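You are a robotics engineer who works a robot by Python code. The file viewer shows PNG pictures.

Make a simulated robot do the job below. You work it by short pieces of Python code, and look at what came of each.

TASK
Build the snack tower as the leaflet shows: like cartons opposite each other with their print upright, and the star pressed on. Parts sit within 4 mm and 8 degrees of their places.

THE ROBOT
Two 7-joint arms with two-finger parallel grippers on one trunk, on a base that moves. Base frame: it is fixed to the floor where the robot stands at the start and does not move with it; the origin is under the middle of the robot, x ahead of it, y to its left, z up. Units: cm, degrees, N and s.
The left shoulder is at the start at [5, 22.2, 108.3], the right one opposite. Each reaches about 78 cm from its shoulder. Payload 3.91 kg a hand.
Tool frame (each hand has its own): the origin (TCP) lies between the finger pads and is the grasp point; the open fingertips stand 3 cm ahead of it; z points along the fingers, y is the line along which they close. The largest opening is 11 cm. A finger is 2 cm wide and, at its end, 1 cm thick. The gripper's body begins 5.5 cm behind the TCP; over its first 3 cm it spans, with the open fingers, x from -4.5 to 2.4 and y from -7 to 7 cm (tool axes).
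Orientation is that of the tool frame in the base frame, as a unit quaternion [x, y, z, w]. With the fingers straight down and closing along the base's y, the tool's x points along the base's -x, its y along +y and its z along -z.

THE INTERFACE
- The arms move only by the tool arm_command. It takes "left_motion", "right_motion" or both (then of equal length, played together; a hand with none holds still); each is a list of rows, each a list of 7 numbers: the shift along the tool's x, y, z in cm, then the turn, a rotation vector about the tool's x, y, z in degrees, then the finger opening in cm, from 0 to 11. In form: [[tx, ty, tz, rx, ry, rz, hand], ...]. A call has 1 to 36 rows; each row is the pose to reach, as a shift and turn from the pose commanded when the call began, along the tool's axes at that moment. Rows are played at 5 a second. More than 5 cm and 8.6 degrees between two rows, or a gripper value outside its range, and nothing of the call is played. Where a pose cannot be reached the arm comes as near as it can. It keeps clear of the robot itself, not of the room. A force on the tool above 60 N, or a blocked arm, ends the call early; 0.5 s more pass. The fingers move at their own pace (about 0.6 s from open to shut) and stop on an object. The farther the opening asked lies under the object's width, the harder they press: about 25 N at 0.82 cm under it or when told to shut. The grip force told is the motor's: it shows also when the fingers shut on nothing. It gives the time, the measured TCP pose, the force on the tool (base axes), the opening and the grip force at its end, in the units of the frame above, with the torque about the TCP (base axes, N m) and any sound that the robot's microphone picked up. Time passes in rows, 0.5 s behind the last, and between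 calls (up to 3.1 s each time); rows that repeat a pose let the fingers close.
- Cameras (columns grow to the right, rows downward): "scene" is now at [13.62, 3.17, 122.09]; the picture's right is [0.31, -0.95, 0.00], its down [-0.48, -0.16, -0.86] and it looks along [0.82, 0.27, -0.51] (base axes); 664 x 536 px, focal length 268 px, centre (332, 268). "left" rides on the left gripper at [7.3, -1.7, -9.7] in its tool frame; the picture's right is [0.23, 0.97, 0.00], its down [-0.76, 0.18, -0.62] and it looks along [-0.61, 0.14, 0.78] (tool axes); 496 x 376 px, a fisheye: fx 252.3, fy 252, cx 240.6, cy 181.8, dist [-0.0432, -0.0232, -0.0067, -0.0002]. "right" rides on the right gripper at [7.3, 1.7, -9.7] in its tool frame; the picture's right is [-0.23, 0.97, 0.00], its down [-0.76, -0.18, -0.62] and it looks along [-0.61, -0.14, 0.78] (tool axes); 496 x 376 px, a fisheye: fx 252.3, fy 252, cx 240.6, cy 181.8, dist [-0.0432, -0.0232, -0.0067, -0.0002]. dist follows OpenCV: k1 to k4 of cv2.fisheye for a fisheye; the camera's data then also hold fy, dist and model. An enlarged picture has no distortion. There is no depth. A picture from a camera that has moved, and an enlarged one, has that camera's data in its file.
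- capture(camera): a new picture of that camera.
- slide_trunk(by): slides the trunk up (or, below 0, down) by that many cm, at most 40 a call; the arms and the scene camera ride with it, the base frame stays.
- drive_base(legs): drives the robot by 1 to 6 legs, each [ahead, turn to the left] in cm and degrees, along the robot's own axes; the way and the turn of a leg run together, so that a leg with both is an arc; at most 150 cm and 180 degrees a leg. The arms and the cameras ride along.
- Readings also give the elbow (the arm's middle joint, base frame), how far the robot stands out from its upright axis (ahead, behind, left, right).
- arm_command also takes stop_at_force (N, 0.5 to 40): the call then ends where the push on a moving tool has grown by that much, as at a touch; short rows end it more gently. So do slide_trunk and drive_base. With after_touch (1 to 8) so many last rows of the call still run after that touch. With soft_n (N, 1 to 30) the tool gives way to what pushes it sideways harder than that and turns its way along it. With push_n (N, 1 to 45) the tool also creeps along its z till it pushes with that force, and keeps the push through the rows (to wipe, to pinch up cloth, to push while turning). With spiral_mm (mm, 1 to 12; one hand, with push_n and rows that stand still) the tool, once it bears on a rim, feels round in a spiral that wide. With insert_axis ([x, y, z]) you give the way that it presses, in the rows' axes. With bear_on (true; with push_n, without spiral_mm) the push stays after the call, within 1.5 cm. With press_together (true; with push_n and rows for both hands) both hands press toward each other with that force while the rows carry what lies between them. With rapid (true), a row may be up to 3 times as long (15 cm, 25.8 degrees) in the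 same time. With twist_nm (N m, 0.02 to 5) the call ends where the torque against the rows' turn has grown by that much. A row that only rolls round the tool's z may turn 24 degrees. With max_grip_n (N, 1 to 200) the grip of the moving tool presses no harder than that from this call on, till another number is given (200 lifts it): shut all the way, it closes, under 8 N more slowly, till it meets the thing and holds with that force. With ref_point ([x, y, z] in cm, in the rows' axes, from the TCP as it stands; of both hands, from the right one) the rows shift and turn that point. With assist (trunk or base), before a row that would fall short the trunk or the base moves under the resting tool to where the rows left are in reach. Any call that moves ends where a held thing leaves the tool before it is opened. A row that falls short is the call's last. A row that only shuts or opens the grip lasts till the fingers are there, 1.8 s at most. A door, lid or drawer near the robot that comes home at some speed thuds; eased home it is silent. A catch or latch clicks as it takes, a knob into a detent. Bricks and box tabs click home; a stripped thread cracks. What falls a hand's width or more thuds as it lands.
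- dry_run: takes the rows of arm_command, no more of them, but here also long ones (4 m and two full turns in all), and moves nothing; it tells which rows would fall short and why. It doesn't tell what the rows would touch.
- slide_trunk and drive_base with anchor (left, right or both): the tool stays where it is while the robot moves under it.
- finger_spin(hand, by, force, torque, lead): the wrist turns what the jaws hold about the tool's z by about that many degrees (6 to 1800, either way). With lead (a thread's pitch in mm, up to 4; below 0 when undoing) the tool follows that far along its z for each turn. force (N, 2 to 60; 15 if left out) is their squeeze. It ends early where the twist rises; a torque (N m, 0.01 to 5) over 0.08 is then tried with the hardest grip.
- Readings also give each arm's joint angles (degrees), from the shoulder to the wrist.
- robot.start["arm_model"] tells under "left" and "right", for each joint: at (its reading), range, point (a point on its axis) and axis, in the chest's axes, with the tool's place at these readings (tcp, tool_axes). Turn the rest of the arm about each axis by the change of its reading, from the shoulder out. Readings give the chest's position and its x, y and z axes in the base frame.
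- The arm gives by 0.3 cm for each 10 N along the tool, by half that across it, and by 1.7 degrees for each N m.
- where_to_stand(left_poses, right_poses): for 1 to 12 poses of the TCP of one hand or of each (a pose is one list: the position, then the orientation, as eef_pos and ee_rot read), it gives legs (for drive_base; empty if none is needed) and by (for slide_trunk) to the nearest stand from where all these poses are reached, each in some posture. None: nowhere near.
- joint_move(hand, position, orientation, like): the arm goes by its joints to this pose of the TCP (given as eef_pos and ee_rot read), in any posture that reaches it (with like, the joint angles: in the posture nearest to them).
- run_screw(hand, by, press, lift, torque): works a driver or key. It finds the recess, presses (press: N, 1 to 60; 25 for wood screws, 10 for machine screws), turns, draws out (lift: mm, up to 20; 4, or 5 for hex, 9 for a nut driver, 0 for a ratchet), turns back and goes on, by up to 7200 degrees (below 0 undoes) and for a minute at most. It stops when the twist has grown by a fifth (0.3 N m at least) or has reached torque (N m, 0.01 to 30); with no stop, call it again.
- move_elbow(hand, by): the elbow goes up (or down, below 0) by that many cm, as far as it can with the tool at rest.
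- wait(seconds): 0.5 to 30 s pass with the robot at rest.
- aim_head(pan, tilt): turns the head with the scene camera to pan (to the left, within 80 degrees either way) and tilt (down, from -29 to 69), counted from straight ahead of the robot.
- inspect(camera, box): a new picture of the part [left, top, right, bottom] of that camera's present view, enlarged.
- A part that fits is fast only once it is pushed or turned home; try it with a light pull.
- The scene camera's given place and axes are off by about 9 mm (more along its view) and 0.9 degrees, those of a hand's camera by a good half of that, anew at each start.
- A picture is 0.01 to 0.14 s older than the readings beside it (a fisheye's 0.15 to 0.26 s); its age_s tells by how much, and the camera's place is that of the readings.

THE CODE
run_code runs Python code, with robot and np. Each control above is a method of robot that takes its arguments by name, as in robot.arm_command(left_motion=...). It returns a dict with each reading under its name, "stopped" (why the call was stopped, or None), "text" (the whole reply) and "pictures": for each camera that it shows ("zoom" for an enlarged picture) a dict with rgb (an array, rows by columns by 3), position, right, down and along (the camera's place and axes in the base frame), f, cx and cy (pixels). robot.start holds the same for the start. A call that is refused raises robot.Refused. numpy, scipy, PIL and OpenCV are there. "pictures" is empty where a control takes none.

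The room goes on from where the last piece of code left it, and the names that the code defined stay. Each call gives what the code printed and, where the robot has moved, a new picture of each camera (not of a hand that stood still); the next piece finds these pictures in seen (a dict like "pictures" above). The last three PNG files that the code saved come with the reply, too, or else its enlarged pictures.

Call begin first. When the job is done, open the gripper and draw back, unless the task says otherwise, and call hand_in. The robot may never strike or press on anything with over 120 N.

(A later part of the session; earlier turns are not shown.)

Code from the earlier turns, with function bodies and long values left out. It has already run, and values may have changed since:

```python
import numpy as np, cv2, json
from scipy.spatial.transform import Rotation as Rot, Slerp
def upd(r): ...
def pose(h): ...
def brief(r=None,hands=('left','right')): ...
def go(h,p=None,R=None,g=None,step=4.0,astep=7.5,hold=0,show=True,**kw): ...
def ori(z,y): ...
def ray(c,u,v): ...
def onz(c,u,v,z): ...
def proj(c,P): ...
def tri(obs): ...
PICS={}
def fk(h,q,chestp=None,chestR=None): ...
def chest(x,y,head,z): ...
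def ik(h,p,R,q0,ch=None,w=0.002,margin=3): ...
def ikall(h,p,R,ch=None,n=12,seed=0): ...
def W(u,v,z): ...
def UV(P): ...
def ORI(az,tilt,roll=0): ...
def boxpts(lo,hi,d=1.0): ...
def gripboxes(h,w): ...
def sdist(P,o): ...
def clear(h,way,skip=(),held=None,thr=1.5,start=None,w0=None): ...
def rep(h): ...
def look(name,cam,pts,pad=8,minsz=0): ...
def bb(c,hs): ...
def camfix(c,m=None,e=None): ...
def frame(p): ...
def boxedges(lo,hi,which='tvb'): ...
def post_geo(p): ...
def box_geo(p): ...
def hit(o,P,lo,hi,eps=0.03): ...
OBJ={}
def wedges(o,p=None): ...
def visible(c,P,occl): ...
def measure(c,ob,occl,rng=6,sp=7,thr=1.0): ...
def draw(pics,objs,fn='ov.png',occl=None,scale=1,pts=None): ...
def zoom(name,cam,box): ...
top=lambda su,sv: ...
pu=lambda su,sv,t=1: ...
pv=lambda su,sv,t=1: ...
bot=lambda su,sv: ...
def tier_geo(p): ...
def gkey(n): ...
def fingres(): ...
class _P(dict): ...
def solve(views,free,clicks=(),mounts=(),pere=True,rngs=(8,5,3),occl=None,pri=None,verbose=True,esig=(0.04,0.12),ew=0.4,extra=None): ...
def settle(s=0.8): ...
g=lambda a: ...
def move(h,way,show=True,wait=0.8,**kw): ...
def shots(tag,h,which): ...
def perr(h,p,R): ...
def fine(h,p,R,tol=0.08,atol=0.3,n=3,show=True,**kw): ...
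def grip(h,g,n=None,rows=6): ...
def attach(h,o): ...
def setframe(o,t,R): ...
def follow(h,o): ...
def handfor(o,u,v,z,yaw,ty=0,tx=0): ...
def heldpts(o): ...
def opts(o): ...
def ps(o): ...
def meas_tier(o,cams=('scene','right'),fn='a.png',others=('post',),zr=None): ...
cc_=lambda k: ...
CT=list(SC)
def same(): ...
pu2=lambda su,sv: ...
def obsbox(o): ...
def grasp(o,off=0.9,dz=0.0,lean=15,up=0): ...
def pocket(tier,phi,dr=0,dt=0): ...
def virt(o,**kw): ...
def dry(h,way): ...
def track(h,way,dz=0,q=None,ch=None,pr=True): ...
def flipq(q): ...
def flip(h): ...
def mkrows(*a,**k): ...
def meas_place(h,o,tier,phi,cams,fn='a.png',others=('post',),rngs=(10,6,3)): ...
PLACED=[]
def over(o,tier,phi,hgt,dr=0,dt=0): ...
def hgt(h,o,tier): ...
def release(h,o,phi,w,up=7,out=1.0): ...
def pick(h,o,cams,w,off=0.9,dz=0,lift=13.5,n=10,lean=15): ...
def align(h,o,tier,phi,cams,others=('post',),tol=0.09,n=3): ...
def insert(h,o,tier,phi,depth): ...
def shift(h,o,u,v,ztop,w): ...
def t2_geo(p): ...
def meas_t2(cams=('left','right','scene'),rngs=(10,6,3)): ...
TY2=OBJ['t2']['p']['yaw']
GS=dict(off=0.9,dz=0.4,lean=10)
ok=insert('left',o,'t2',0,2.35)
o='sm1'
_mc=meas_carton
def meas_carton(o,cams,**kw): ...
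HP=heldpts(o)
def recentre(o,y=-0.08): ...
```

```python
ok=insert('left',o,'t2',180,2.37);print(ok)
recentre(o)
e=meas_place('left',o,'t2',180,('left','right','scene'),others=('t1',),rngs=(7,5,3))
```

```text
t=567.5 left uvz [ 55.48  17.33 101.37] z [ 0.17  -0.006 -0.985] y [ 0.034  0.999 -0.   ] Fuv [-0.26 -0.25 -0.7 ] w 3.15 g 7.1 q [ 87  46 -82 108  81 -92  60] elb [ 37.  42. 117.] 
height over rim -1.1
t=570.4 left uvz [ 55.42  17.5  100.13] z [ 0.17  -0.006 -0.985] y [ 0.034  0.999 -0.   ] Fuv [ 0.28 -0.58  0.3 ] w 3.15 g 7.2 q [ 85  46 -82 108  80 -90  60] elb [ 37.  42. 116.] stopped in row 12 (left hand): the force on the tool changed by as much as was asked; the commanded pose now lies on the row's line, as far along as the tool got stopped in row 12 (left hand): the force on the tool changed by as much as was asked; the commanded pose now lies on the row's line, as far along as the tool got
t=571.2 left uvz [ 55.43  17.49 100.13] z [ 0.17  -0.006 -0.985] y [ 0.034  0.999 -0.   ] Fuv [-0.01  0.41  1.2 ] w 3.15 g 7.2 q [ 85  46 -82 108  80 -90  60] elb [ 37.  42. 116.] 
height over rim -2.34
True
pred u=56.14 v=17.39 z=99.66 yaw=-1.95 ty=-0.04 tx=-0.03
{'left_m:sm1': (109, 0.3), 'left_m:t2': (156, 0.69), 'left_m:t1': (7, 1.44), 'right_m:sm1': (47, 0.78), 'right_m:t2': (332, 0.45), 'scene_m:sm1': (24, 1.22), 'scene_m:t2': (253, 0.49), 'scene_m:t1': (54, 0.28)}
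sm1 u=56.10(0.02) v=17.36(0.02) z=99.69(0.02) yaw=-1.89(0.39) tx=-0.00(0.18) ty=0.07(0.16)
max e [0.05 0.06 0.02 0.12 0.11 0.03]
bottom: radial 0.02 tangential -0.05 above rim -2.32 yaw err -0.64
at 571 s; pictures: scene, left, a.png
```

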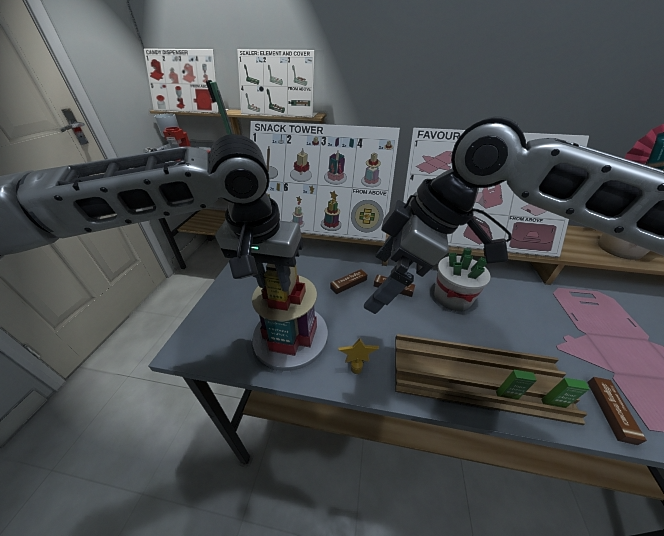

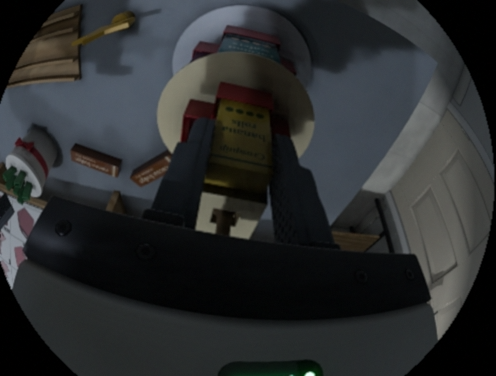

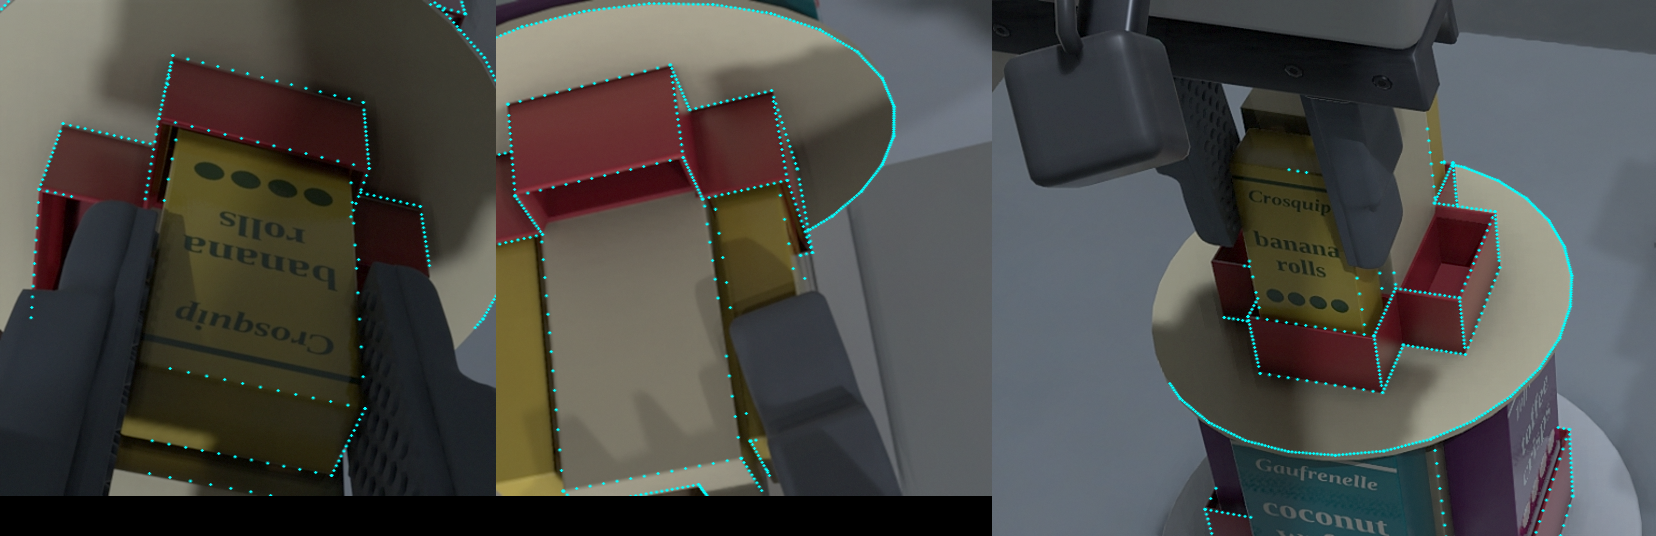

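```python
OBJ[o]['p'].update(tx=0,ty=0)
release('left',o,180,4.8,up=6,out=.6)
move('left',[(W(50,30,108),ORI(-30,15),9)])
o='sm2'
move('right',[(W(53,-15,103),ORI(40,15),4.8),(*grasp(o,up=9,**GS),4.8)])
pick('right',o,('right','scene'),4.8,lift=3,n=8,**GS)
shift('right',o,52.57,-11.05,86.75,4.8)
o='sm3'
move('right',[grasp(o,up=9,**GS)])
pick('right',o,('right','scene'),4.8,lift=21,n=8,**GS)
meas_carton(o,('right','scene'),keys=('u','v','z','yaw','tx','ty'),rngs=(10,6,3))
attach('right',o);print(OBJ[o]['hand'][0])
```

```text
t=572.8 left uvz [ 55.43  17.49 100.13] z [ 0.17  -0.006 -0.985] y [ 0.034  0.999 -0.   ] Fuv [-0.24 -0.15  0.  ] w 4.77 g 0.0 q [ 85  46 -82 108  80 -90  60] elb [ 37.  42. 116.] 
t=576.4 left uvz [ 54.64  17.44 106.11] z [ 0.17  -0.006 -0.985] y [ 0.034  0.999 -0.   ] Fuv [ 0.2  -0.46  0.  ] w 4.77 g 0.1 q [ 91  45 -78 108  86 -97  60] elb [ 37.  42. 119.] 
t=578.5 left uvz [ 50.04  30.03 107.93] z [ 0.221 -0.13  -0.966] y [ 0.503  0.865 -0.001] Fuv [-0.41 -0.01 -0.1 ] w 9.02 g 0.0 q [ 88  75 -70 118  94 -92  14] elb [ 25.  50. 118.] 
t=582.4 right uvz [ 51.51 -27.02  96.07] z [ 0.175  0.001 -0.985] y [0.009 1.    0.003] Fuv [0.64 0.57 0.3 ] w 4.97 g 0.1 q [ 78  65 -84 117  76 -82  53] elb [ 29. -49. 116.] 
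t=584.1 right uvz [ 51.44 -27.07  92.07] z [ 0.175  0.001 -0.985] y [0.009 1.    0.003] Fuv [ 0.07  0.29 -0.1 ] w 4.81 g 0.2 q [ 74  64 -86 116  71 -77  54] elb [ 29. -48. 115.] 
{'right_m:sm2': (179, 0.59), 'scene_m:sm2': (109, 0.54)}
sm2 u=52.49(0.05) v=-27.01(0.05) yaw=0.35(0.27)
max e [0.   0.01 0.01 0.01 0.03 0.01]
  near: {('f+', 'sm2'): 1.33, ('f-', 'sm2'): 1.33}
  near: {('f+', 'sm2'): 0.82, ('f-', 'sm2'): 0.73}
t=588.8 right uvz [ 51.37 -27.06  87.19] z [ 0.176 -0.001 -0.984] y [-0.01   1.    -0.003] Fuv [-0.4  0.5  0.4] w 4.81 g 0.2 q [ 68  62 -89 112  65 -71  53] elb [ 29. -48. 113.] 
grasp err [-0.22 -0.04  0.05]
t=590.2 right uvz [ 51.54 -27.09  87.12] z [ 0.165  0.004 -0.986] y [-0.009  1.     0.003] Fuv [ 0.04  0.19 -1.4 ] w 3.88 g 0.1 q [ 68  62 -88 112  66 -71  53] elb [ 29. -48. 113.] 
t=592.7 right uvz [ 51.53 -27.03  87.12] z [ 0.165  0.004 -0.986] y [-0.009  1.     0.003] Fuv [-0.04 -0.19  0.3 ] w 3.17 g 7.3 q [ 68  62 -88 112  66 -71  53] elb [ 29. -48. 113.] 
t=595.7 right uvz [ 51.59 -26.97  89.92] z [ 0.165  0.004 -0.986] y [-0.009  1.     0.003] Fuv [-0.93  0.42  0.  ] w 3.17 g 7.4 q [ 70  63 -86 114  69 -75  52] elb [ 29. -48. 114.] 
u=52.54 v=-26.96 z=89.54 yaw=0.35 ty=0.00 tx=0.00
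t=598.6 right uvz [ 51.72 -11.08  90.23] z [ 0.166 -0.002 -0.986] y [ 0.008  1.    -0.   ] Fuv [-0.15  0.24 -0.4 ] w 3.17 g 6.9 q [ 73  36 -89 110  65 -84  76] elb [ 39. -38. 111.] 
t=600.6 right uvz [ 51.46 -11.04  88.67] z [ 0.166 -0.002 -0.986] y [ 0.008  1.    -0.   ] Fuv [-0.57 -0.69 -0.4 ] w 3.17 g 8.1 q [ 72  36 -90 110  63 -83  76] elb [ 39. -38. 110.] 
t=603.3 right uvz [ 51.71 -11.21  87.15] z [ 0.169  0.003 -0.986] y [-0.003  1.     0.003] Fuv [-1.27  0.29  0.1 ] w 3.17 g 7.6 q [ 70  36 -90 108  61 -81  75] elb [ 39. -38. 110.] stopped in row 10 (right hand): the force on the tool changed by as much as was asked; the commanded pose now lies on the row's line, as far along as the tool got stopped in row 10 (right hand): the force on the tool changed by as much as was asked; the commanded pose now lies on the row's line, as far along as the tool got
t=604.1 right uvz [ 51.72 -11.2   87.15] z [ 0.169  0.003 -0.986] y [-0.003  1.     0.003] Fuv [ 0.38  0.32 -0.4 ] w 3.17 g 7.3 q [ 70  36 -90 108  61 -81  75] elb [ 39. -38. 110.] 
u=52.67 v=-11.20 z=86.77 yaw=0.01 ty=-0.23 tx=0.00
t=605.7 right uvz [ 51.71 -11.21  87.15] z [ 0.169  0.003 -0.986] y [-0.003  1.     0.003] Fuv [0.58 0.28 0.3 ] w 4.79 g 0.1 q [ 70  36 -90 108  61 -81  75] elb [ 39. -38. 110.] 
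t=610.1 right uvz [ 51.72 -11.03  95.12] z [ 0.169  0.003 -0.986] y [-0.003  1.     0.003] Fuv [0.04 0.61 1.  ] w 4.79 g 0.0 q [ 77  36 -84 113  70 -90  75] elb [ 39. -39. 113.] 
t=612.7 right uvz [ 51.42 -34.81  96.15] z [ 0.167  0.002 -0.986] y [0.007 1.    0.004] Fuv [-0.43 -0.52 -0.4 ] w 4.79 g 0.1 q [ 74  75 -78 113  79 -80  38] elb [ 24. -51. 116.] 
t=614.5 right uvz [ 51.57 -35.04  92.13] z [ 0.178 -0.005 -0.984] y [ 0.008  1.    -0.004] Fuv [-0.34  0.28 -0.8 ] w 4.79 g 0.1 q [ 69  74 -81 111  74 -74  39] elb [ 24. -51. 115.] 
{'right_m:sm3': (180, 0.45), 'scene_m:sm3': (123, 0.52)}
sm3 u=52.41(0.05) v=-35.00(0.05) yaw=-0.12(0.26)
max e [0.   0.01 0.01 0.01 0.03 0.04]
  near: {('f+', 'sm3'): 1.33, ('f-', 'sm3'): 1.33}
  near: {('f+', 'sm3'): 0.76, ('f-', 'sm3'): 0.82}
t=619.0 right uvz [ 51.39 -34.87  87.1 ] z [ 0.169  0.005 -0.986] y [-0.003  1.     0.005] Fuv [-0.05  0.22 -0.7 ] w 4.79 g 0.0 q [ 65  72 -85 107  70 -67  39] elb [ 25. -50. 114.] 
grasp err [-0.12  0.12 -0.04]
t=620.5 right uvz [ 51.52 -34.85  87.2 ] z [ 0.18  -0.004 -0.984] y [-0.     1.    -0.005] Fuv [ 0.48 -1.03  0.3 ] w 3.85 g 0.0 q [ 65  72 -85 108  70 -66  39] elb [ 25. -50. 114.] 
t=623.0 right uvz [ 51.52 -34.85  87.2 ] z [ 0.18  -0.002 -0.984] y [-0.     1.    -0.003] Fuv [-0.03  0.31  0.1 ] w 3.16 g 7.4 q [ 65  72 -85 108  70 -66  39] elb [ 25. -50. 114.] 
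t=628.0 right uvz [ 51.74 -35.03 108.35] z [ 0.18  -0.004 -0.984] y [-0.     1.    -0.005] Fuv [ 0.61 -0.45 -0.6 ] w 3.16 g 7.3 q [ 86  73 -70 111  89 -98  36] elb [ 25. -50. 119.] 
u=52.63 v=-35.03 z=107.89 yaw=-0.13 ty=0.01 tx=-0.11
{'right_m:sm3': (143, 0.34), 'scene_m:sm3': (120, 0.38)}
sm3 u=52.69(0.06) v=-34.98(0.05) z=107.87(0.05) yaw=0.41(0.22) tx=-0.04(0.17) ty=-0.13(0.14)
max e [0.01 0.01 0.01 0.02 0.02 0.04]
[-0.85  0.05  0.64]
at 628 s; pictures: scene, right, left, pre.png, a.png
```

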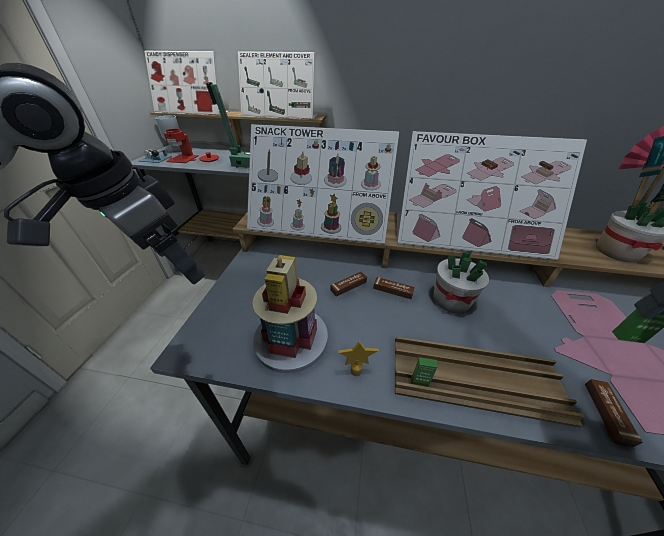

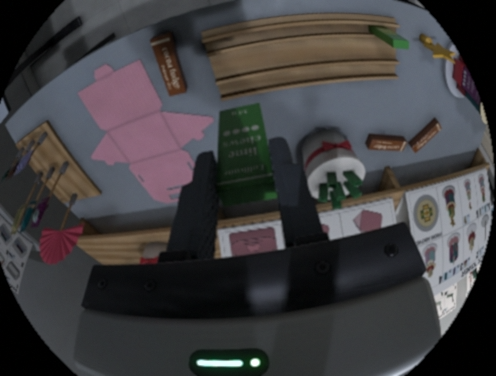

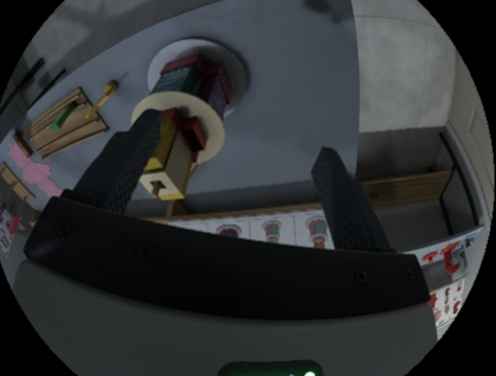

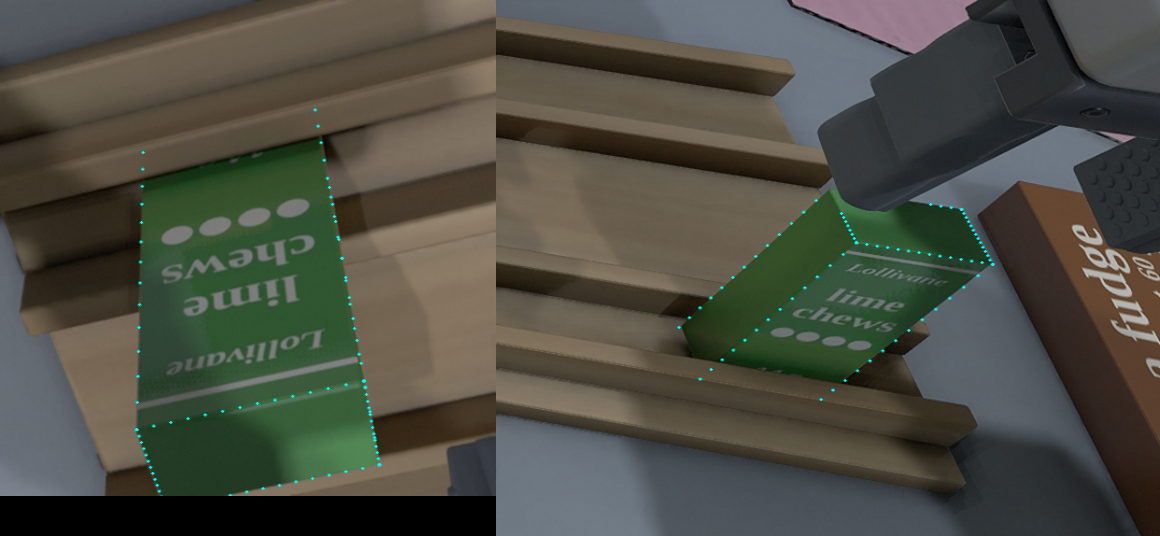

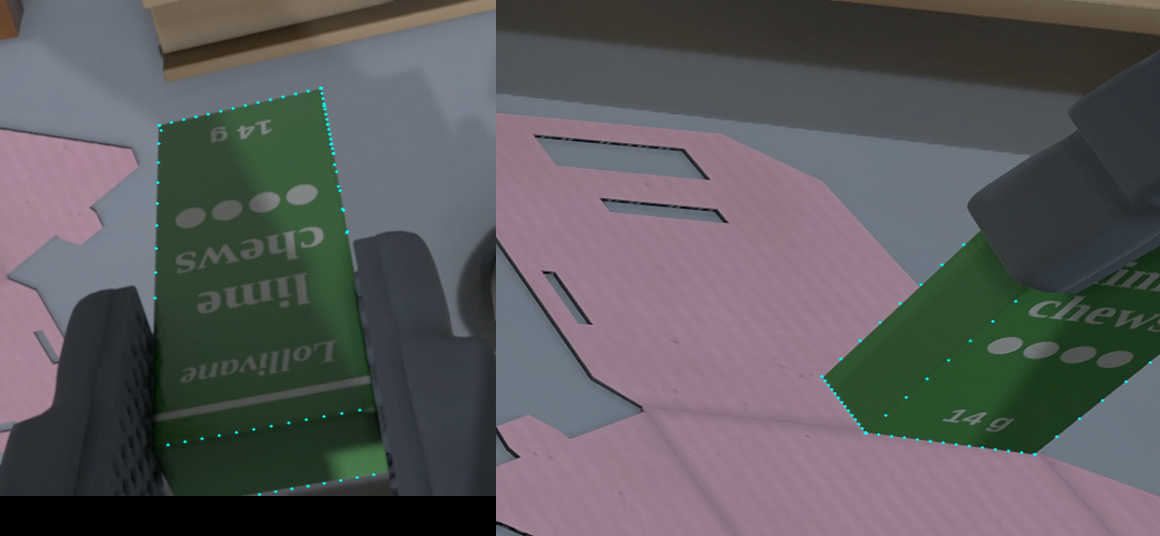

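```python
def align(h,o,tier,phi,cams,others=('t1',),n=3):
    H0=(OBJ[o]['hand'][0].copy(),OBJ[o]['hand'][1])
    def m():
        OBJ[o]['hand']=(H0[0].copy(),H0[1]);e=meas_place(h,o,tier,phi,cams,others=others,rngs=(9,6,3));attach(h,o);print('in hand',OBJ[o]['hand'][0]-H0[0]);return e
    move(h,[over(o,tier,phi,2,0.5)],check=False,step=.5,stop_at_force=3);e=m()
    for i in range(n):
        r=move(h,[over(o,tier,phi,1.3,0.05)],check=False,step=.3,stop_at_force=3,show=False)
        r=move(h,[over(o,tier,phi,0.55,0.0)],check=False,step=.3,stop_at_force=3);e=m()
        if max(abs(e[0]),abs(e[1]))<0.15: break
    return e
HP=heldpts(o)
move('right',[handfor(o,57,-12,108,45),handfor(o,59,6,108,90+TY2),handfor(o,*pocket('t2',-90,2.5),107,90+TY2),over(o,'t2',-90,3.5,1.4)],held=HP,step=2.5)
e=align('right',o,'t2',-90,('right','scene'))
```

```text
near: {('held', 't2'): 1.49}
t=633.5 right uvz [ 58.72  12.36 106.21] z [ 0.003  0.181 -0.983] y [-1.     0.023  0.001] Fuv [-0.9   0.11  0.4 ] w 3.16 g 7.3 q [ 89 -10 -75  54  85 -92 -26] elb [ 44. -15. 119.] 
t=635.5 right uvz [ 58.91  12.98 104.26] z [ 0.004  0.181 -0.983] y [-0.999  0.033  0.002] Fuv [-0.33  0.79  0.1 ] w 3.16 g 6.9 q [ 88 -11 -76  52  84 -90 -26] elb [ 44. -15. 118.] 
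pred u=58.89 v=13.93 z=103.78 yaw=88.49 ty=-0.21 tx=0.35
{'right_m:sm3': (84, 0.49), 'right_m:t2': (254, 0.55), 'right_m:t1': (27, 0.57), 'scene_m:sm3': (65, 0.35), 'scene_m:t2': (303, 0.41)}
sm3 u=58.60(0.02) v=13.80(0.02) z=103.87(0.03) yaw=89.22(0.38) tx=0.41(0.20) ty=-0.28(0.17)
max e [0.08 0.01 0.01 0.06 0.3  0.11]
bottom: radial 0.63 tangential -0.28 above rim 1.87 yaw err 0.47
in hand [ 0.12  0.29 -0.11]
t=639.2 right uvz [ 58.97  13.56 103.  ] z [ 0.018  0.174 -0.985] y [-0.999  0.042 -0.011] Fuv [-0.84 -0.52  0.5 ] w 3.16 g 7.5 q [ 86 -13 -77  50  83 -89 -26] elb [ 43. -14. 118.] 
pred u=58.97 v=14.51 z=102.52 yaw=88.01 ty=0.20 tx=-0.39
{'right_m:sm3': (79, 0.69), 'right_m:t2': (252, 0.6), 'right_m:t1': (25, 0.51), 'scene_m:sm3': (61, 0.29), 'scene_m:t2': (300, 0.36), 'scene_m:t1': (1, 0.58)}
sm3 u=58.88(0.02) v=14.50(0.02) z=102.54(0.03) yaw=88.56(0.41) tx=-0.27(0.18) ty=0.00(0.16)
max e [0.08 0.02 0.04 0.06 0.29 0.11]
bottom: radial -0.03 tangential 0.08 above rim 0.53 yaw err -0.19
in hand [ 0.01  0.09 -0.02]
at 639 s; pictures: scene, right, a.png
```

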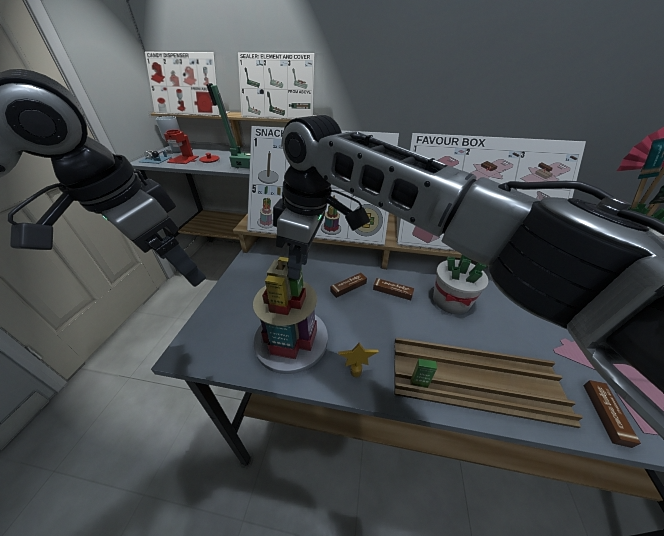

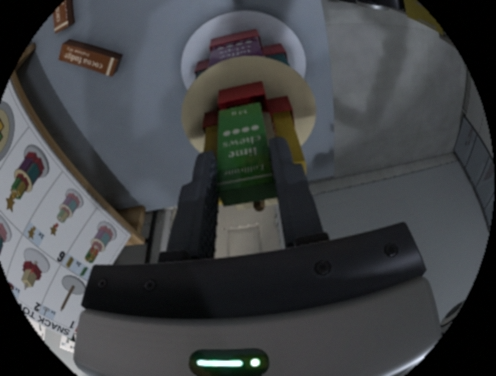

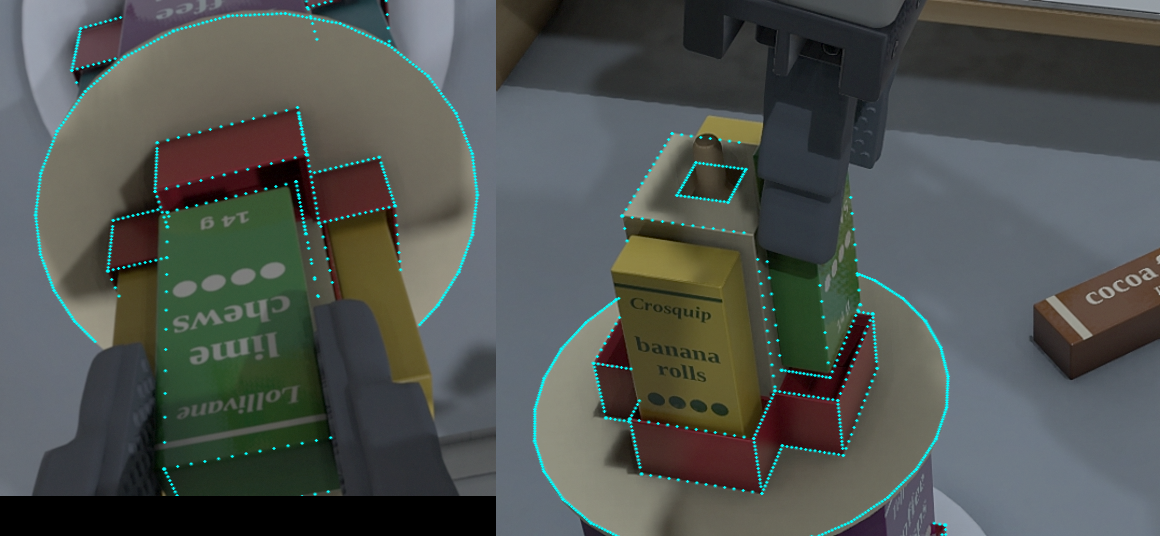

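```python
def meas_place2(h,o,tier,phi,cams,H0,others=('t1',),fn='a.png'):
    OBJ[o]['hand']=(H0[0].copy(),H0[1]);follow(h,o);print('pred',ps(o))
    T=OBJ[tier]['p'];pu_,pv_=pocket(tier,phi);occ=[o,tier,*others,*PLACED];names=[]
    P=np.vstack([opts(o),bb((pu_,pv_,T['z']+T['ph']/2),(T['a'],T['a'],T['ph']/2))])
    for cam in cams: look(cam+'_m',cam,P,minsz=83,pad=5);names.append(cam+'_m')
    VT=[(n,k) for n in names for k in(tier,*others)]
    solve(VT,{},occl=occ,rngs=(12,6,3),verbose=False)
    c=PICS[h+'_m'];c0=camfix(c,e=np.zeros(6));c1=camfix(c)
    M=lambda c:np.c_[c['right'],c['down'],c['along']];D=M(c1)@M(c0).T
    t,Rm=frame(OBJ[o]['p']);setframe(o,c1['position']+D@(t-c0['position']),Rot.from_matrix(D@Rm));print('init',ps(o))
    p=OBJ[o]['p'];pri={(o,'tx'):(p['tx'],.25),(o,'ty'):(p['ty'],.2),(o,'z'):(p['z'],.1),(o,'yaw'):(p['yaw'],.4)}
    solve(VT+[(n,o) for n in names],{o:['u','v','z','yaw','tx','ty']},occl=occ,rngs=(7,4,3),pri=pri)
    draw(names,[o,tier,*others],fn,occl=occ)
    t,Rm=frame(OBJ[o]['p']);b=UV(t+Rm@[0,0,-OBJ[o]['p']['H']]);a=np.radians(phi+T['yaw']);d=b[:2]-[pu_,pv_]
    er=d@[np.cos(a),np.sin(a)];et=d@[-np.sin(a),np.cos(a)];dy=(OBJ[o]['p']['yaw']-T['yaw']-phi)%360-180
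    print(f'bottom: radial {er:.2f} tangential {et:.2f} above rim {b[2]-T["z"]-T["ph"]:.2f} yaw err {dy:.2f}')
    attach(h,o);return er,et,b[2]-T['z']-T['ph'],dy
recentre(o,0.04);H0=(np.array([-.85,.04,.64]),OBJ[o]['hand'][1]);print(H0[1].as_euler('ZYX',degrees=True))
e=meas_place2('right',o,'t2',-90,('right','scene'),H0)
```

```text
[180.   -10.05 180.  ]
pred u=58.98 v=14.51 z=102.52 yaw=87.62 ty=0.00 tx=-0.61
init u=58.83 v=14.56 z=102.47 yaw=87.85 ty=-0.01 tx=-0.44
{'right_m:t2': (250, 0.59), 'right_m:t1': (24, 0.53), 'scene_m:t2': (301, 0.37), 'scene_m:t1': (1, 0.61), 'right_m:sm3': (79, 0.5), 'scene_m:sm3': (61, 0.45)}
sm3 u=58.88(0.02) v=14.48(0.02) z=102.55(0.03) yaw=88.11(0.29) tx=-0.35(0.18) ty=-0.19(0.15)
max e [0.08 0.02 0.04 0.06 0.29 0.1 ]
bottom: radial -0.04 tangential 0.09 above rim 0.55 yaw err -0.64
at 639 s; pictures: a.png
```

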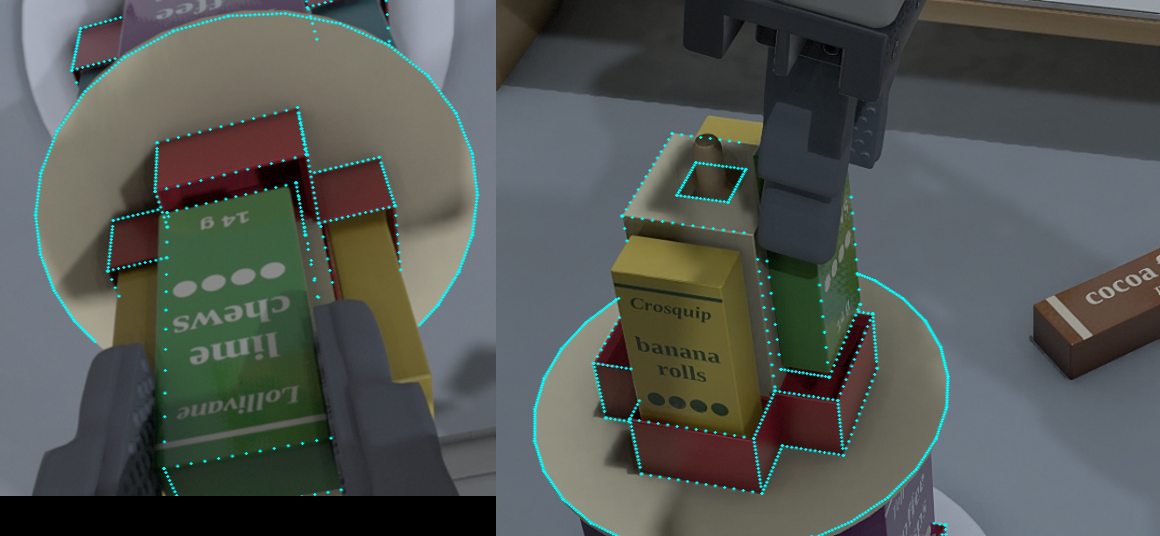

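```python
settle();rep('right')
c=PICS['right_m'];print(c['f'],c['cx'],c['cy'],c['e'],c['position'],c['hp'])
hp,hR=c['hp'],c['hR'];print('cam in tool',hR.inv().apply(c['position']-hp),hR.inv().apply(c['along']).tolist())
OBJ[o]['hand']=(H0[0].copy(),H0[1]);follow('right',o);t,Rm=frame(OBJ[o]['p'])
B=np.array([t+Rm@[-.74,s*1.58,-8] for s in(-1,1)])
print('H0 with e=0',proj(camfix(c,e=np.zeros(6)),B))
r=robot.capture(camera='right')['pictures']['right'];r['cam']='right';print('raw pred',proj(camfix(r),B),r['position'])
c2=zoom('rz','right',[195,70,285,160]);print(proj(camfix(c2),B))
draw(['rz'],[o],'a.png',scale=1.6,pts=B)
```

```text
t=640.0 right uvz [ 58.97  13.56 103.01] z [ 0.018  0.174 -0.985] y [-0.999  0.042 -0.011] Fuv [-0.61  0.04  0.3 ] w 3.16 g 7.4 q [ 86 -13 -77  50  83 -89 -26] elb [ 43. -14. 118.] 
773.0 226.9 439.0 [ 0.08 -0.02  0.04  0.06  0.29 -0.04] [ 54.5   17.45 111.28] [ 54.41  26.48 103.  ]
cam in tool [ 7.31  1.49 -9.72] [-0.6085157137416902, -0.14116709992493615, 0.7808456736309836]
H0 with e=0 [[169.47 212.32]
 [298.   183.06]]
raw pred [[222.62 110.31]
 [262.99 101.83]] [ 54.51  17.45 111.28]
[[159.88 240.32]
 [365.57 193.5 ]]
at 640 s; pictures: scene, a.png
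```

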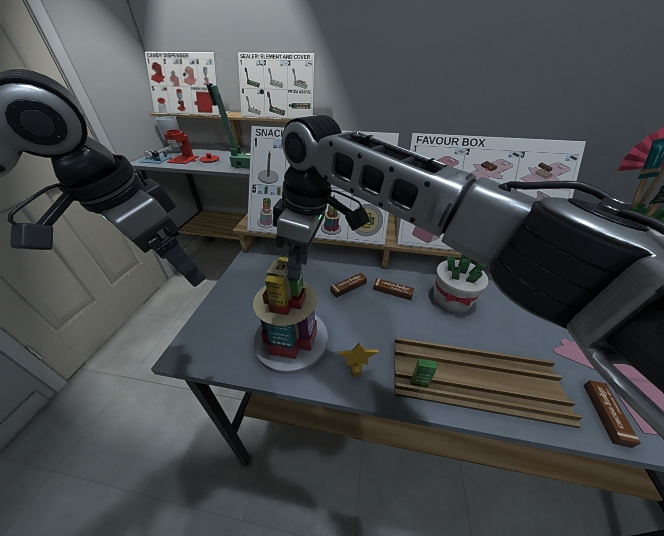

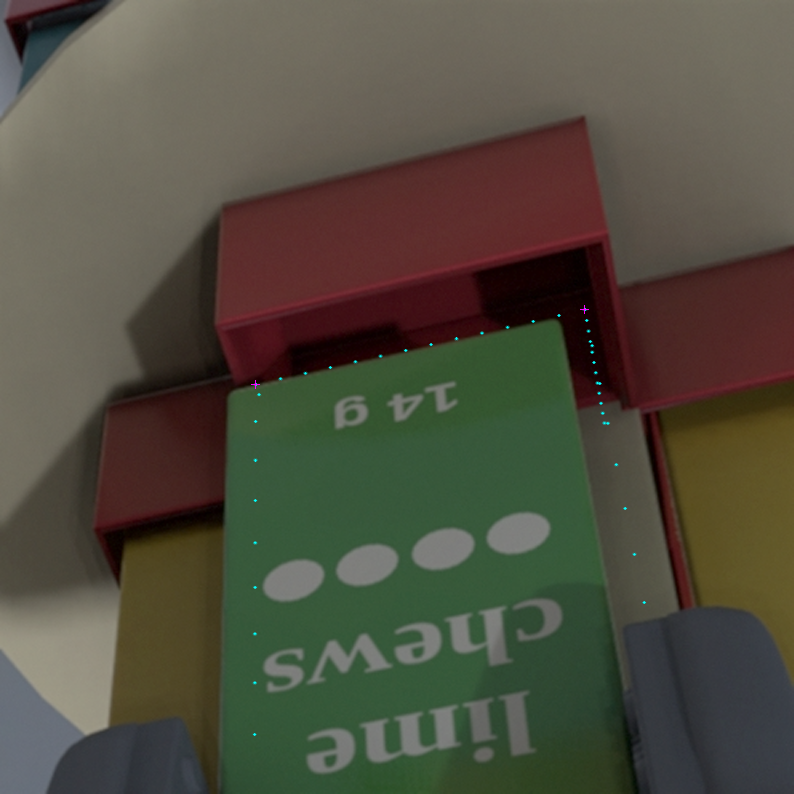

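```python
def camhand(c):
    h=c['cam'];return np.array(c['position'])-c['hR'].apply([7.3,1.7 if h=='right' else -1.7,-9.7]),c['hR']
def inhand(h,o):
    c=PICS[h+'_m'];hp,hR=camhand(c);t,Rm=frame(OBJ[o]['p']);c0=camfix(c,e=np.zeros(6));c1=camfix(c)
    M=lambda c:np.c_[c['right'],c['down'],c['along']];D=M(c0)@M(c1).T
    t=c0['position']+D@(t-c1['position']);return hR.inv().apply(t-hp),hR.inv()*Rot.from_matrix(D@Rm)
def meas_place2(h,o,tier,phi,cams,H0,others=('t1',),fn='a.png'):
    OBJ[o]['hand']=(H0[0].copy(),H0[1]);follow(h,o)
    T=OBJ[tier]['p'];pu_,pv_=pocket(tier,phi);occ=[o,tier,*others,*PLACED];names=[]
    P=np.vstack([opts(o),bb((pu_,pv_,T['z']+T['ph']/2),(T['a'],T['a'],T['ph']/2))])
    for cam in cams: look(cam+'_m',cam,P,minsz=83,pad=5);names.append(cam+'_m')
    VT=[(n,k) for n in names for k in(tier,*others)]
    solve(VT,{},occl=occ,rngs=(12,6,3),verbose=False)
    c=PICS[h+'_m'];c0=camfix(c,e=np.zeros(6));c1=camfix(c);hp,hR=camhand(c)
    M=lambda c:np.c_[c['right'],c['down'],c['along']];D=M(c1)@M(c0).T
    t,Rm=hp+hR.apply(H0[0]),(hR*H0[1]).as_matrix();setframe(o,c1['position']+D@(t-c0['position']),Rot.from_matrix(D@Rm));print('init',ps(o))
    p=OBJ[o]['p'];pri={(o,'tx'):(p['tx'],.25),(o,'ty'):(p['ty'],.2),(o,'z'):(p['z'],.1),(o,'yaw'):(p['yaw'],.4)}
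    solve(VT+[(n,o) for n in names],{o:['u','v','z','yaw','tx','ty']},occl=occ,rngs=(7,4,3),pri=pri)
    draw(names,[o,tier,*others],fn,occl=occ)
    t,Rm=frame(OBJ[o]['p']);b=UV(t+Rm@[0,0,-OBJ[o]['p']['H']]);a=np.radians(phi+T['yaw']);d=b[:2]-[pu_,pv_]
    er=d@[np.cos(a),np.sin(a)];et=d@[-np.sin(a),np.cos(a)];dy=(OBJ[o]['p']['yaw']-T['yaw']-phi)%360-180
    print(f'bottom: radial {er:.2f} tangential {et:.2f} above rim {b[2]-T["z"]-T["ph"]:.2f} yaw err {dy:.2f}','in hand',inhand(h,o)[0])
    attach(h,o);return er,et,b[2]-T['z']-T['ph'],dy
H0=(np.array([-.85,0,.64]),H0[1])
e=meas_place2('right',o,'t2',-90,('right','scene'),H0);H0=inhand('right',o)
if max(abs(e[0]),abs(e[1]))>0.12:
    move('right',[over(o,'t2',-90,1.0,0.0),over(o,'t2',-90,0.55,0.0)],check=False,step=.25,stop_at_force=3)
    e=meas_place2('right',o,'t2',-90,('right','scene'),H0,fn='b.png')
```

```text
init u=59.08 v=14.54 z=102.49 yaw=87.86 ty=-0.01 tx=-0.43
{'right_m:t2': (253, 0.58), 'right_m:t1': (25, 0.5), 'scene_m:t2': (300, 0.39), 'scene_m:t1': (1, 0.55), 'right_m:sm3': (101, 0.22), 'scene_m:sm3': (66, 0.22)}
sm3 u=59.11(0.03) v=14.57(0.02) z=102.46(0.02) yaw=87.92(0.27) tx=-0.38(0.20) ty=-0.03(0.14)
max e [0.09 0.02 0.04 0.06 0.3  0.1 ]
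bottom: radial -0.10 tangential 0.33 above rim 0.46 yaw err -0.83 in hand [-0.87 -0.03  0.67]
t=642.1 right uvz [ 58.73  13.59 103.06] z [ 0.007  0.172 -0.985] y [-1.     0.024 -0.003] Fuv [-0.76  0.28  0.1 ] w 3.16 g 7.5 q [ 86 -13 -77  51  83 -90 -27] elb [ 44. -14. 118.] 
init u=58.79 v=14.53 z=102.60 yaw=88.76 ty=0.19 tx=-0.10
{'right_m:t2': (270, 0.86), 'right_m:t1': (28, 0.63), 'scene_m:t2': (299, 0.37), 'scene_m:t1': (3, 0.52), 'right_m:sm3': (105, 0.2), 'scene_m:sm3': (66, 0.47)}
sm3 u=58.80(0.02) v=14.49(0.02) z=102.62(0.03) yaw=88.84(0.28) tx=-0.05(0.20) ty=0.14(0.14)
max e [0.01 0.06 0.05 0.12 0.07 0.11]
bottom: radial -0.00 tangential -0.03 above rim 0.62 yaw err 0.09 in hand [-0.84 -0.04  0.64]
at 642 s; pictures: scene, a.png, b.png
```

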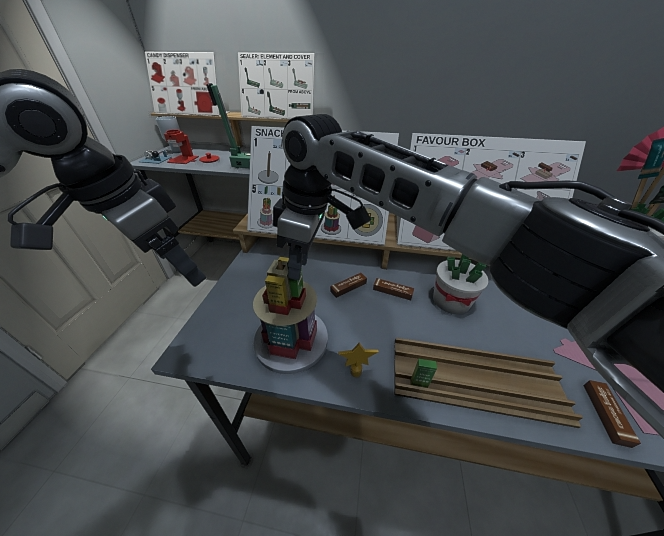

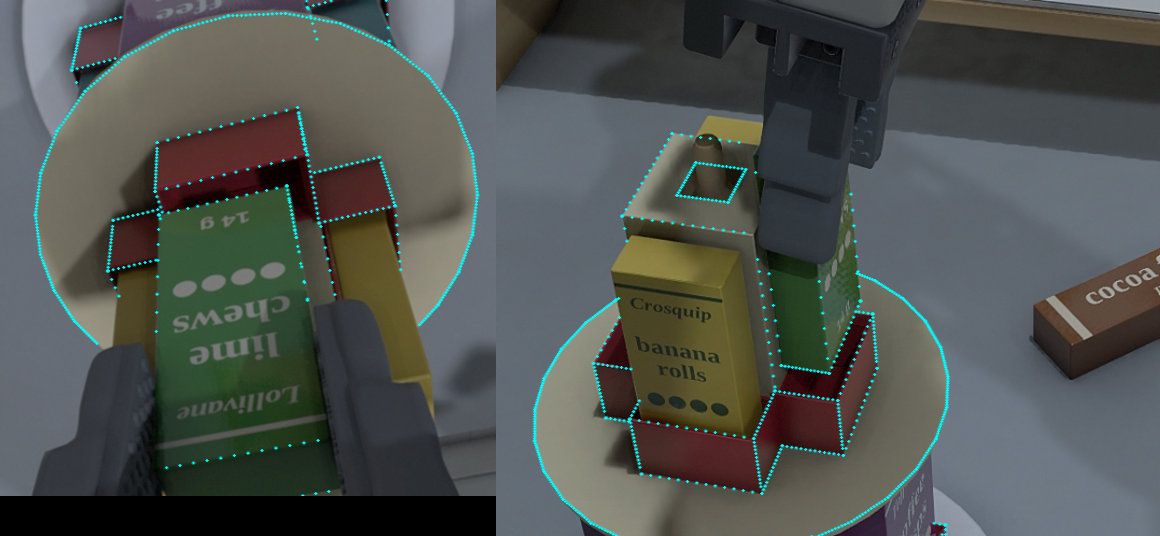

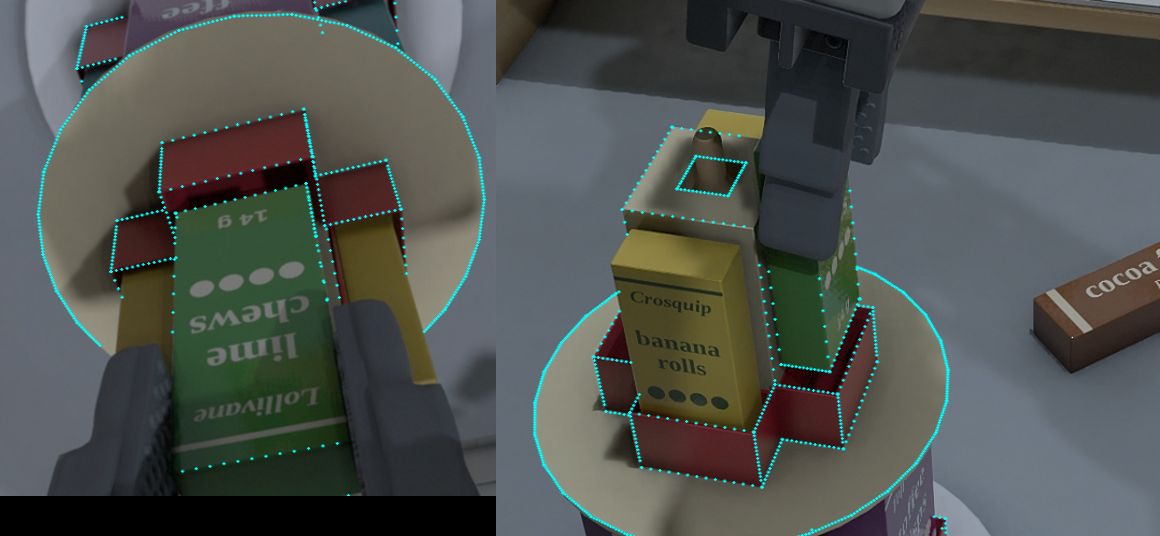

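```python
ok=insert('right',o,'t2',-90,2.37);print(ok)
e=meas_place2('right',o,'t2',-90,('right','scene'),H0)
```

```text
t=646.2 right uvz [ 58.84  13.63 101.35] z [ 0.007  0.172 -0.985] y [-1.     0.024 -0.003] Fuv [-0.17 -1.19 -0.2 ] w 3.16 g 7.6 q [ 85 -12 -78  51  82 -88 -27] elb [ 44. -14. 117.] 
height over rim -1.09
t=649.0 right uvz [ 58.83  13.4  100.02] z [ 0.006  0.178 -0.984] y [-1.     0.028 -0.001] Fuv [-0.32  0.38  0.4 ] w 3.16 g 6.8 q [ 83 -12 -78  52  81 -87 -26] elb [ 43. -15. 116.] stopped in row 12 (right hand): the force on the tool changed by as much as was asked; the commanded pose now lies on the row's line, as far along as the tool got stopped in row 12 (right hand): the force on the tool changed by as much as was asked; the commanded pose now lies on the row's line, as far along as the tool got
t=649.8 right uvz [58.81 13.52 99.95] z [ 0.009  0.178 -0.984] y [-1.     0.028 -0.004] Fuv [ 0.4 -0.5  0.1] w 3.16 g 7.2 q [ 83 -12 -78  51  81 -87 -26] elb [ 43. -14. 116.] 
height over rim -2.49
True
init u=58.78 v=14.61 z=99.58 yaw=88.44 ty=-0.11 tx=-0.21
{'right_m:t2': (254, 1.26), 'right_m:t1': (24, 0.32), 'scene_m:t2': (279, 0.41), 'scene_m:t1': (19, 0.42), 'right_m:sm3': (61, 0.39), 'scene_m:sm3': (19, 0.37)}
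sm3 u=58.74(0.02) v=14.51(0.03) z=99.63(0.03) yaw=88.38(0.34) tx=-0.14(0.21) ty=-0.11(0.19)
max e [0.03 0.04 0.02 0.11 0.06 0.09]
bottom: radial -0.05 tangential -0.08 above rim -2.38 yaw err -0.37 in hand [-0.78  0.01  0.6 ]
at 650 s; pictures: scene, right, a.png
```

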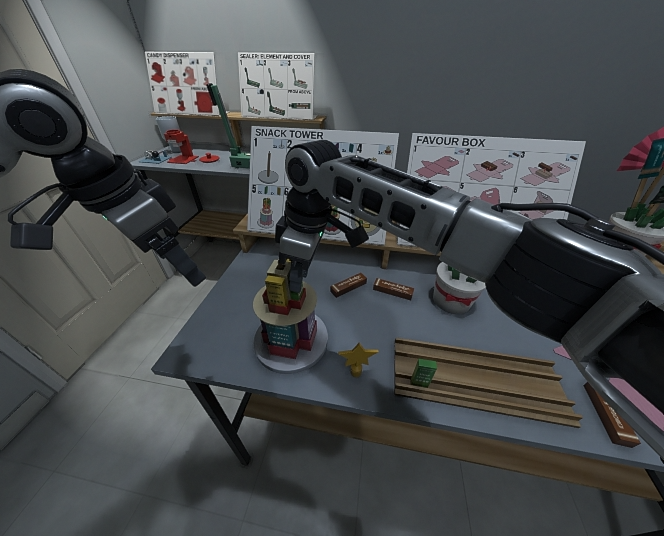

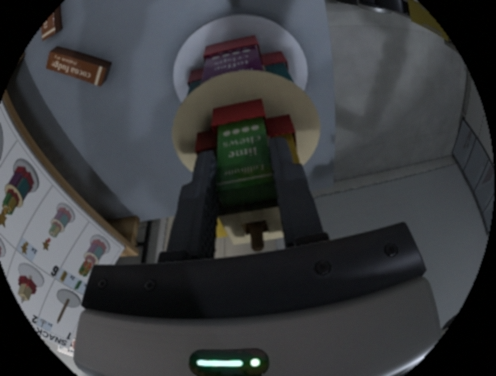

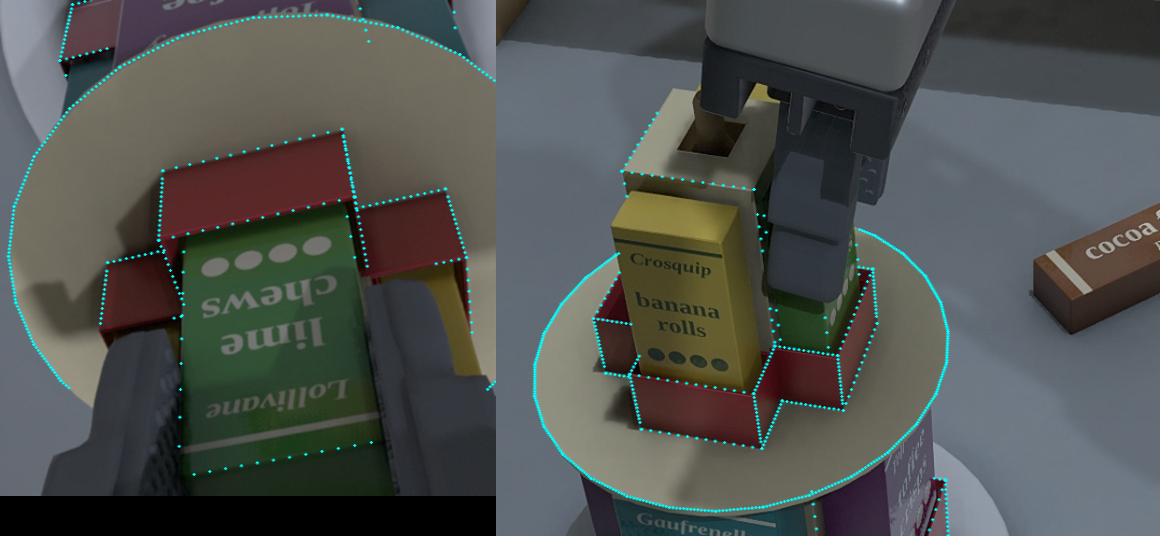

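```python
OBJ[o]['p'].update(tx=0,ty=0)
release('right',o,-90,4.8,up=6,out=.6)
move('right',[(W(57,0,106),ORI(80,15),11),(W(51,-36,101),ORI(60,25),11)])
o='sm2'
move('left',[(W(49,20,111),ORI(-15,12),4.8),(*grasp(o,up=23,**GS),4.8)])
pick('left',o,('scene','right'),4.8,lift=21,n=8,**GS)
HP=heldpts(o)
recentre(o,0);H0=(OBJ[o]['hand'][0].copy(),OBJ[o]['hand'][1]);print(H0[0])
move('left',[handfor(o,50,2,108,0),handfor(o,49,17,108,-10),handfor(o,53,27,108,-70),handfor(o,*pocket('t2',90,4),108,-90+TY2)],held=HP,step=3)
move('left',[handfor(o,*pocket('t2',90,2.5),107,-90+TY2),over(o,'t2',90,3.5,1.4)],held=HP,step=2)
move('right',[(W(47,-10,105),ORI(30,15)),(W(44,17,104),ORI(22,15))])
move('left',[over(o,'t2',90,2,0.6)],check=False,step=.5,stop_at_force=3)
e=meas_place2('left',o,'t2',90,('left','right'),H0)
```

```text
t=651.4 right uvz [58.81 13.52 99.95] z [ 0.009  0.178 -0.984] y [-1.     0.028 -0.004] Fuv [ 0.24  0.15 -0.1 ] w 4.76 g 0.1 q [ 83 -12 -78  51  81 -87 -26] elb [ 43. -14. 116.] 
t=655.0 right uvz [ 58.87  12.84 106.09] z [ 0.009  0.178 -0.984] y [-1.     0.028 -0.004] Fuv [ 0.11 -0.85  0.  ] w 4.76 g 0.1 q [ 89 -11 -74  52  83 -93 -26] elb [ 44. -15. 119.] 
t=659.1 right uvz [ 50.97 -36.15 100.86] z [ 0.209  0.369 -0.906] y [-0.864  0.503  0.006] Fuv [ 0.13 -0.34 -0.2 ] w 10.95 g 0.0 q [ 59  84 -59 106 104 -72 -41] elb [ 19. -52. 118.] 
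t=662.5 left uvz [ 51.76 -11.14 110.17] z [ 0.174 -0.003 -0.985] y [-0.004  1.    -0.004] Fuv [ 1.39 -0.63 -0.6 ] w 4.81 g 0.0 q [ 98  -6 -81  78  86 -99  84] elb [ 44.  17. 124.] 
t=665.1 left uvz [ 51.74 -11.3   92.11] z [ 0.172  0.    -0.985] y [-0.  1.  0.] Fuv [ 0.57 -0.64 -0.6 ] w 4.81 g 0.1 q [ 80  -6 -95  77  71 -83  86] elb [ 44.  17. 115.] 
{'scene_m:sm2': (98, 0.51), 'right_m:sm2': (76, 0.2)}
sm2 u=52.64(0.08) v=-11.20(0.10) yaw=-0.80(0.45)
max e [0.   0.01 0.   0.04 0.02 0.02]
  near: {('f+', 'sm2'): 1.33, ('f-', 'sm2'): 1.33}
  near: {('f+', 'sm2'): 0.79, ('f-', 'sm2'): 0.82}
t=669.6 left uvz [ 51.84 -11.11  87.14] z [ 0.172 -0.003 -0.985] y [ 0.018  1.    -0.   ] Fuv [-0.48 -0.3   0.1 ] w 4.81 g 0.1 q [ 74  -6 -98  74  67 -78  84] elb [ 43.  17. 111.] 
grasp err [ 0.1   0.08 -0.01]
t=671.3 left uvz [ 51.85 -11.1   87.14] z [ 0.172 -0.003 -0.985] y [ 0.018  1.    -0.   ] Fuv [-0.18  0.55  0.  ] w 4.05 g 0.0 q [ 74  -6 -98  74  67 -78  84] elb [ 43.  17. 111.] 
t=673.6 left uvz [ 51.85 -11.1   87.14] z [ 0.172 -0.003 -0.985] y [ 0.018  1.    -0.   ] Fuv [ 0.1  -0.02  0.9 ] w 3.15 g 7.2 q [ 74  -6 -98  74  67 -78  84] elb [ 43.  17. 111.] 
t=678.4 left uvz [ 51.84 -11.29 108.26] z [ 0.172 -0.003 -0.985] y [ 0.018  1.    -0.   ] Fuv [ 0.51 -0.02  0.7 ] w 3.15 g 6.6 q [ 96  -6 -82  78  84 -97  83] elb [ 44.  17. 122.] 
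u=52.63 v=-11.30 z=107.87 yaw=-0.80 ty=0.00 tx=0.00
[-0.71  0.    0.52]
t=684.1 left uvz [ 58.83  25.06 108.51] z [-0.005 -0.168 -0.986] y [ 1.    -0.018 -0.002] Fuv [-0.29  0.07  0.5 ] w 3.15 g 7.0 q [  86   49  -69   88   94 -102  -51] elb [ 36.  43. 119.] 
t=686.0 left uvz [ 59.05  22.04 106.08] z [-0.002 -0.17  -0.985] y [ 1.    -0.023  0.002] Fuv [-0.19  0.97 -0.7 ] w 3.15 g 6.8 q [ 83  46 -70  89  92 -98 -48] elb [ 37.  42. 118.] 
t=690.2 right uvz [ 43.98  17.24 103.86] z [ 0.243  0.099 -0.965] y [-0.378  0.926  0.   ] Fuv [0.22 0.97 0.7 ] w 10.95 g 0.1 q [ 84 -15 -80  88  69 -98  77] elb [ 43. -13. 117.] 
t=692.2 left uvz [ 59.08  21.41 104.29] z [-0.002 -0.17  -0.985] y [ 1.    -0.023  0.002] Fuv [-0.22 -0.05 -0.2 ] w 3.15 g 6.9 q [ 84  46 -74  90  93 -95 -48] elb [ 37.  43. 117.] 
init u=59.00 v=20.60 z=103.93 yaw=-91.40 ty=0.09 tx=-0.12
{'left_m:t2': (243, 0.66), 'left_m:t1': (8, 1.25), 'right_m:t2': (266, 0.5), 'left_m:sm2': (135, 0.3), 'right_m:sm2': (70, 0.34)}
sm2 u=59.01(0.02) v=20.54(0.02) z=103.94(0.02) yaw=-91.03(0.27) tx=-0.17(0.18) ty=0.03(0.12)
max e [0.08 0.02 0.05 0.1  0.22 0.14]
bottom: radial 0.52 tangential -0.02 above rim 1.94 yaw err 0.22 in hand [-0.76  0.01  0.51]
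at 692 s; pictures: scene, right, left, pre.png, a.png
```

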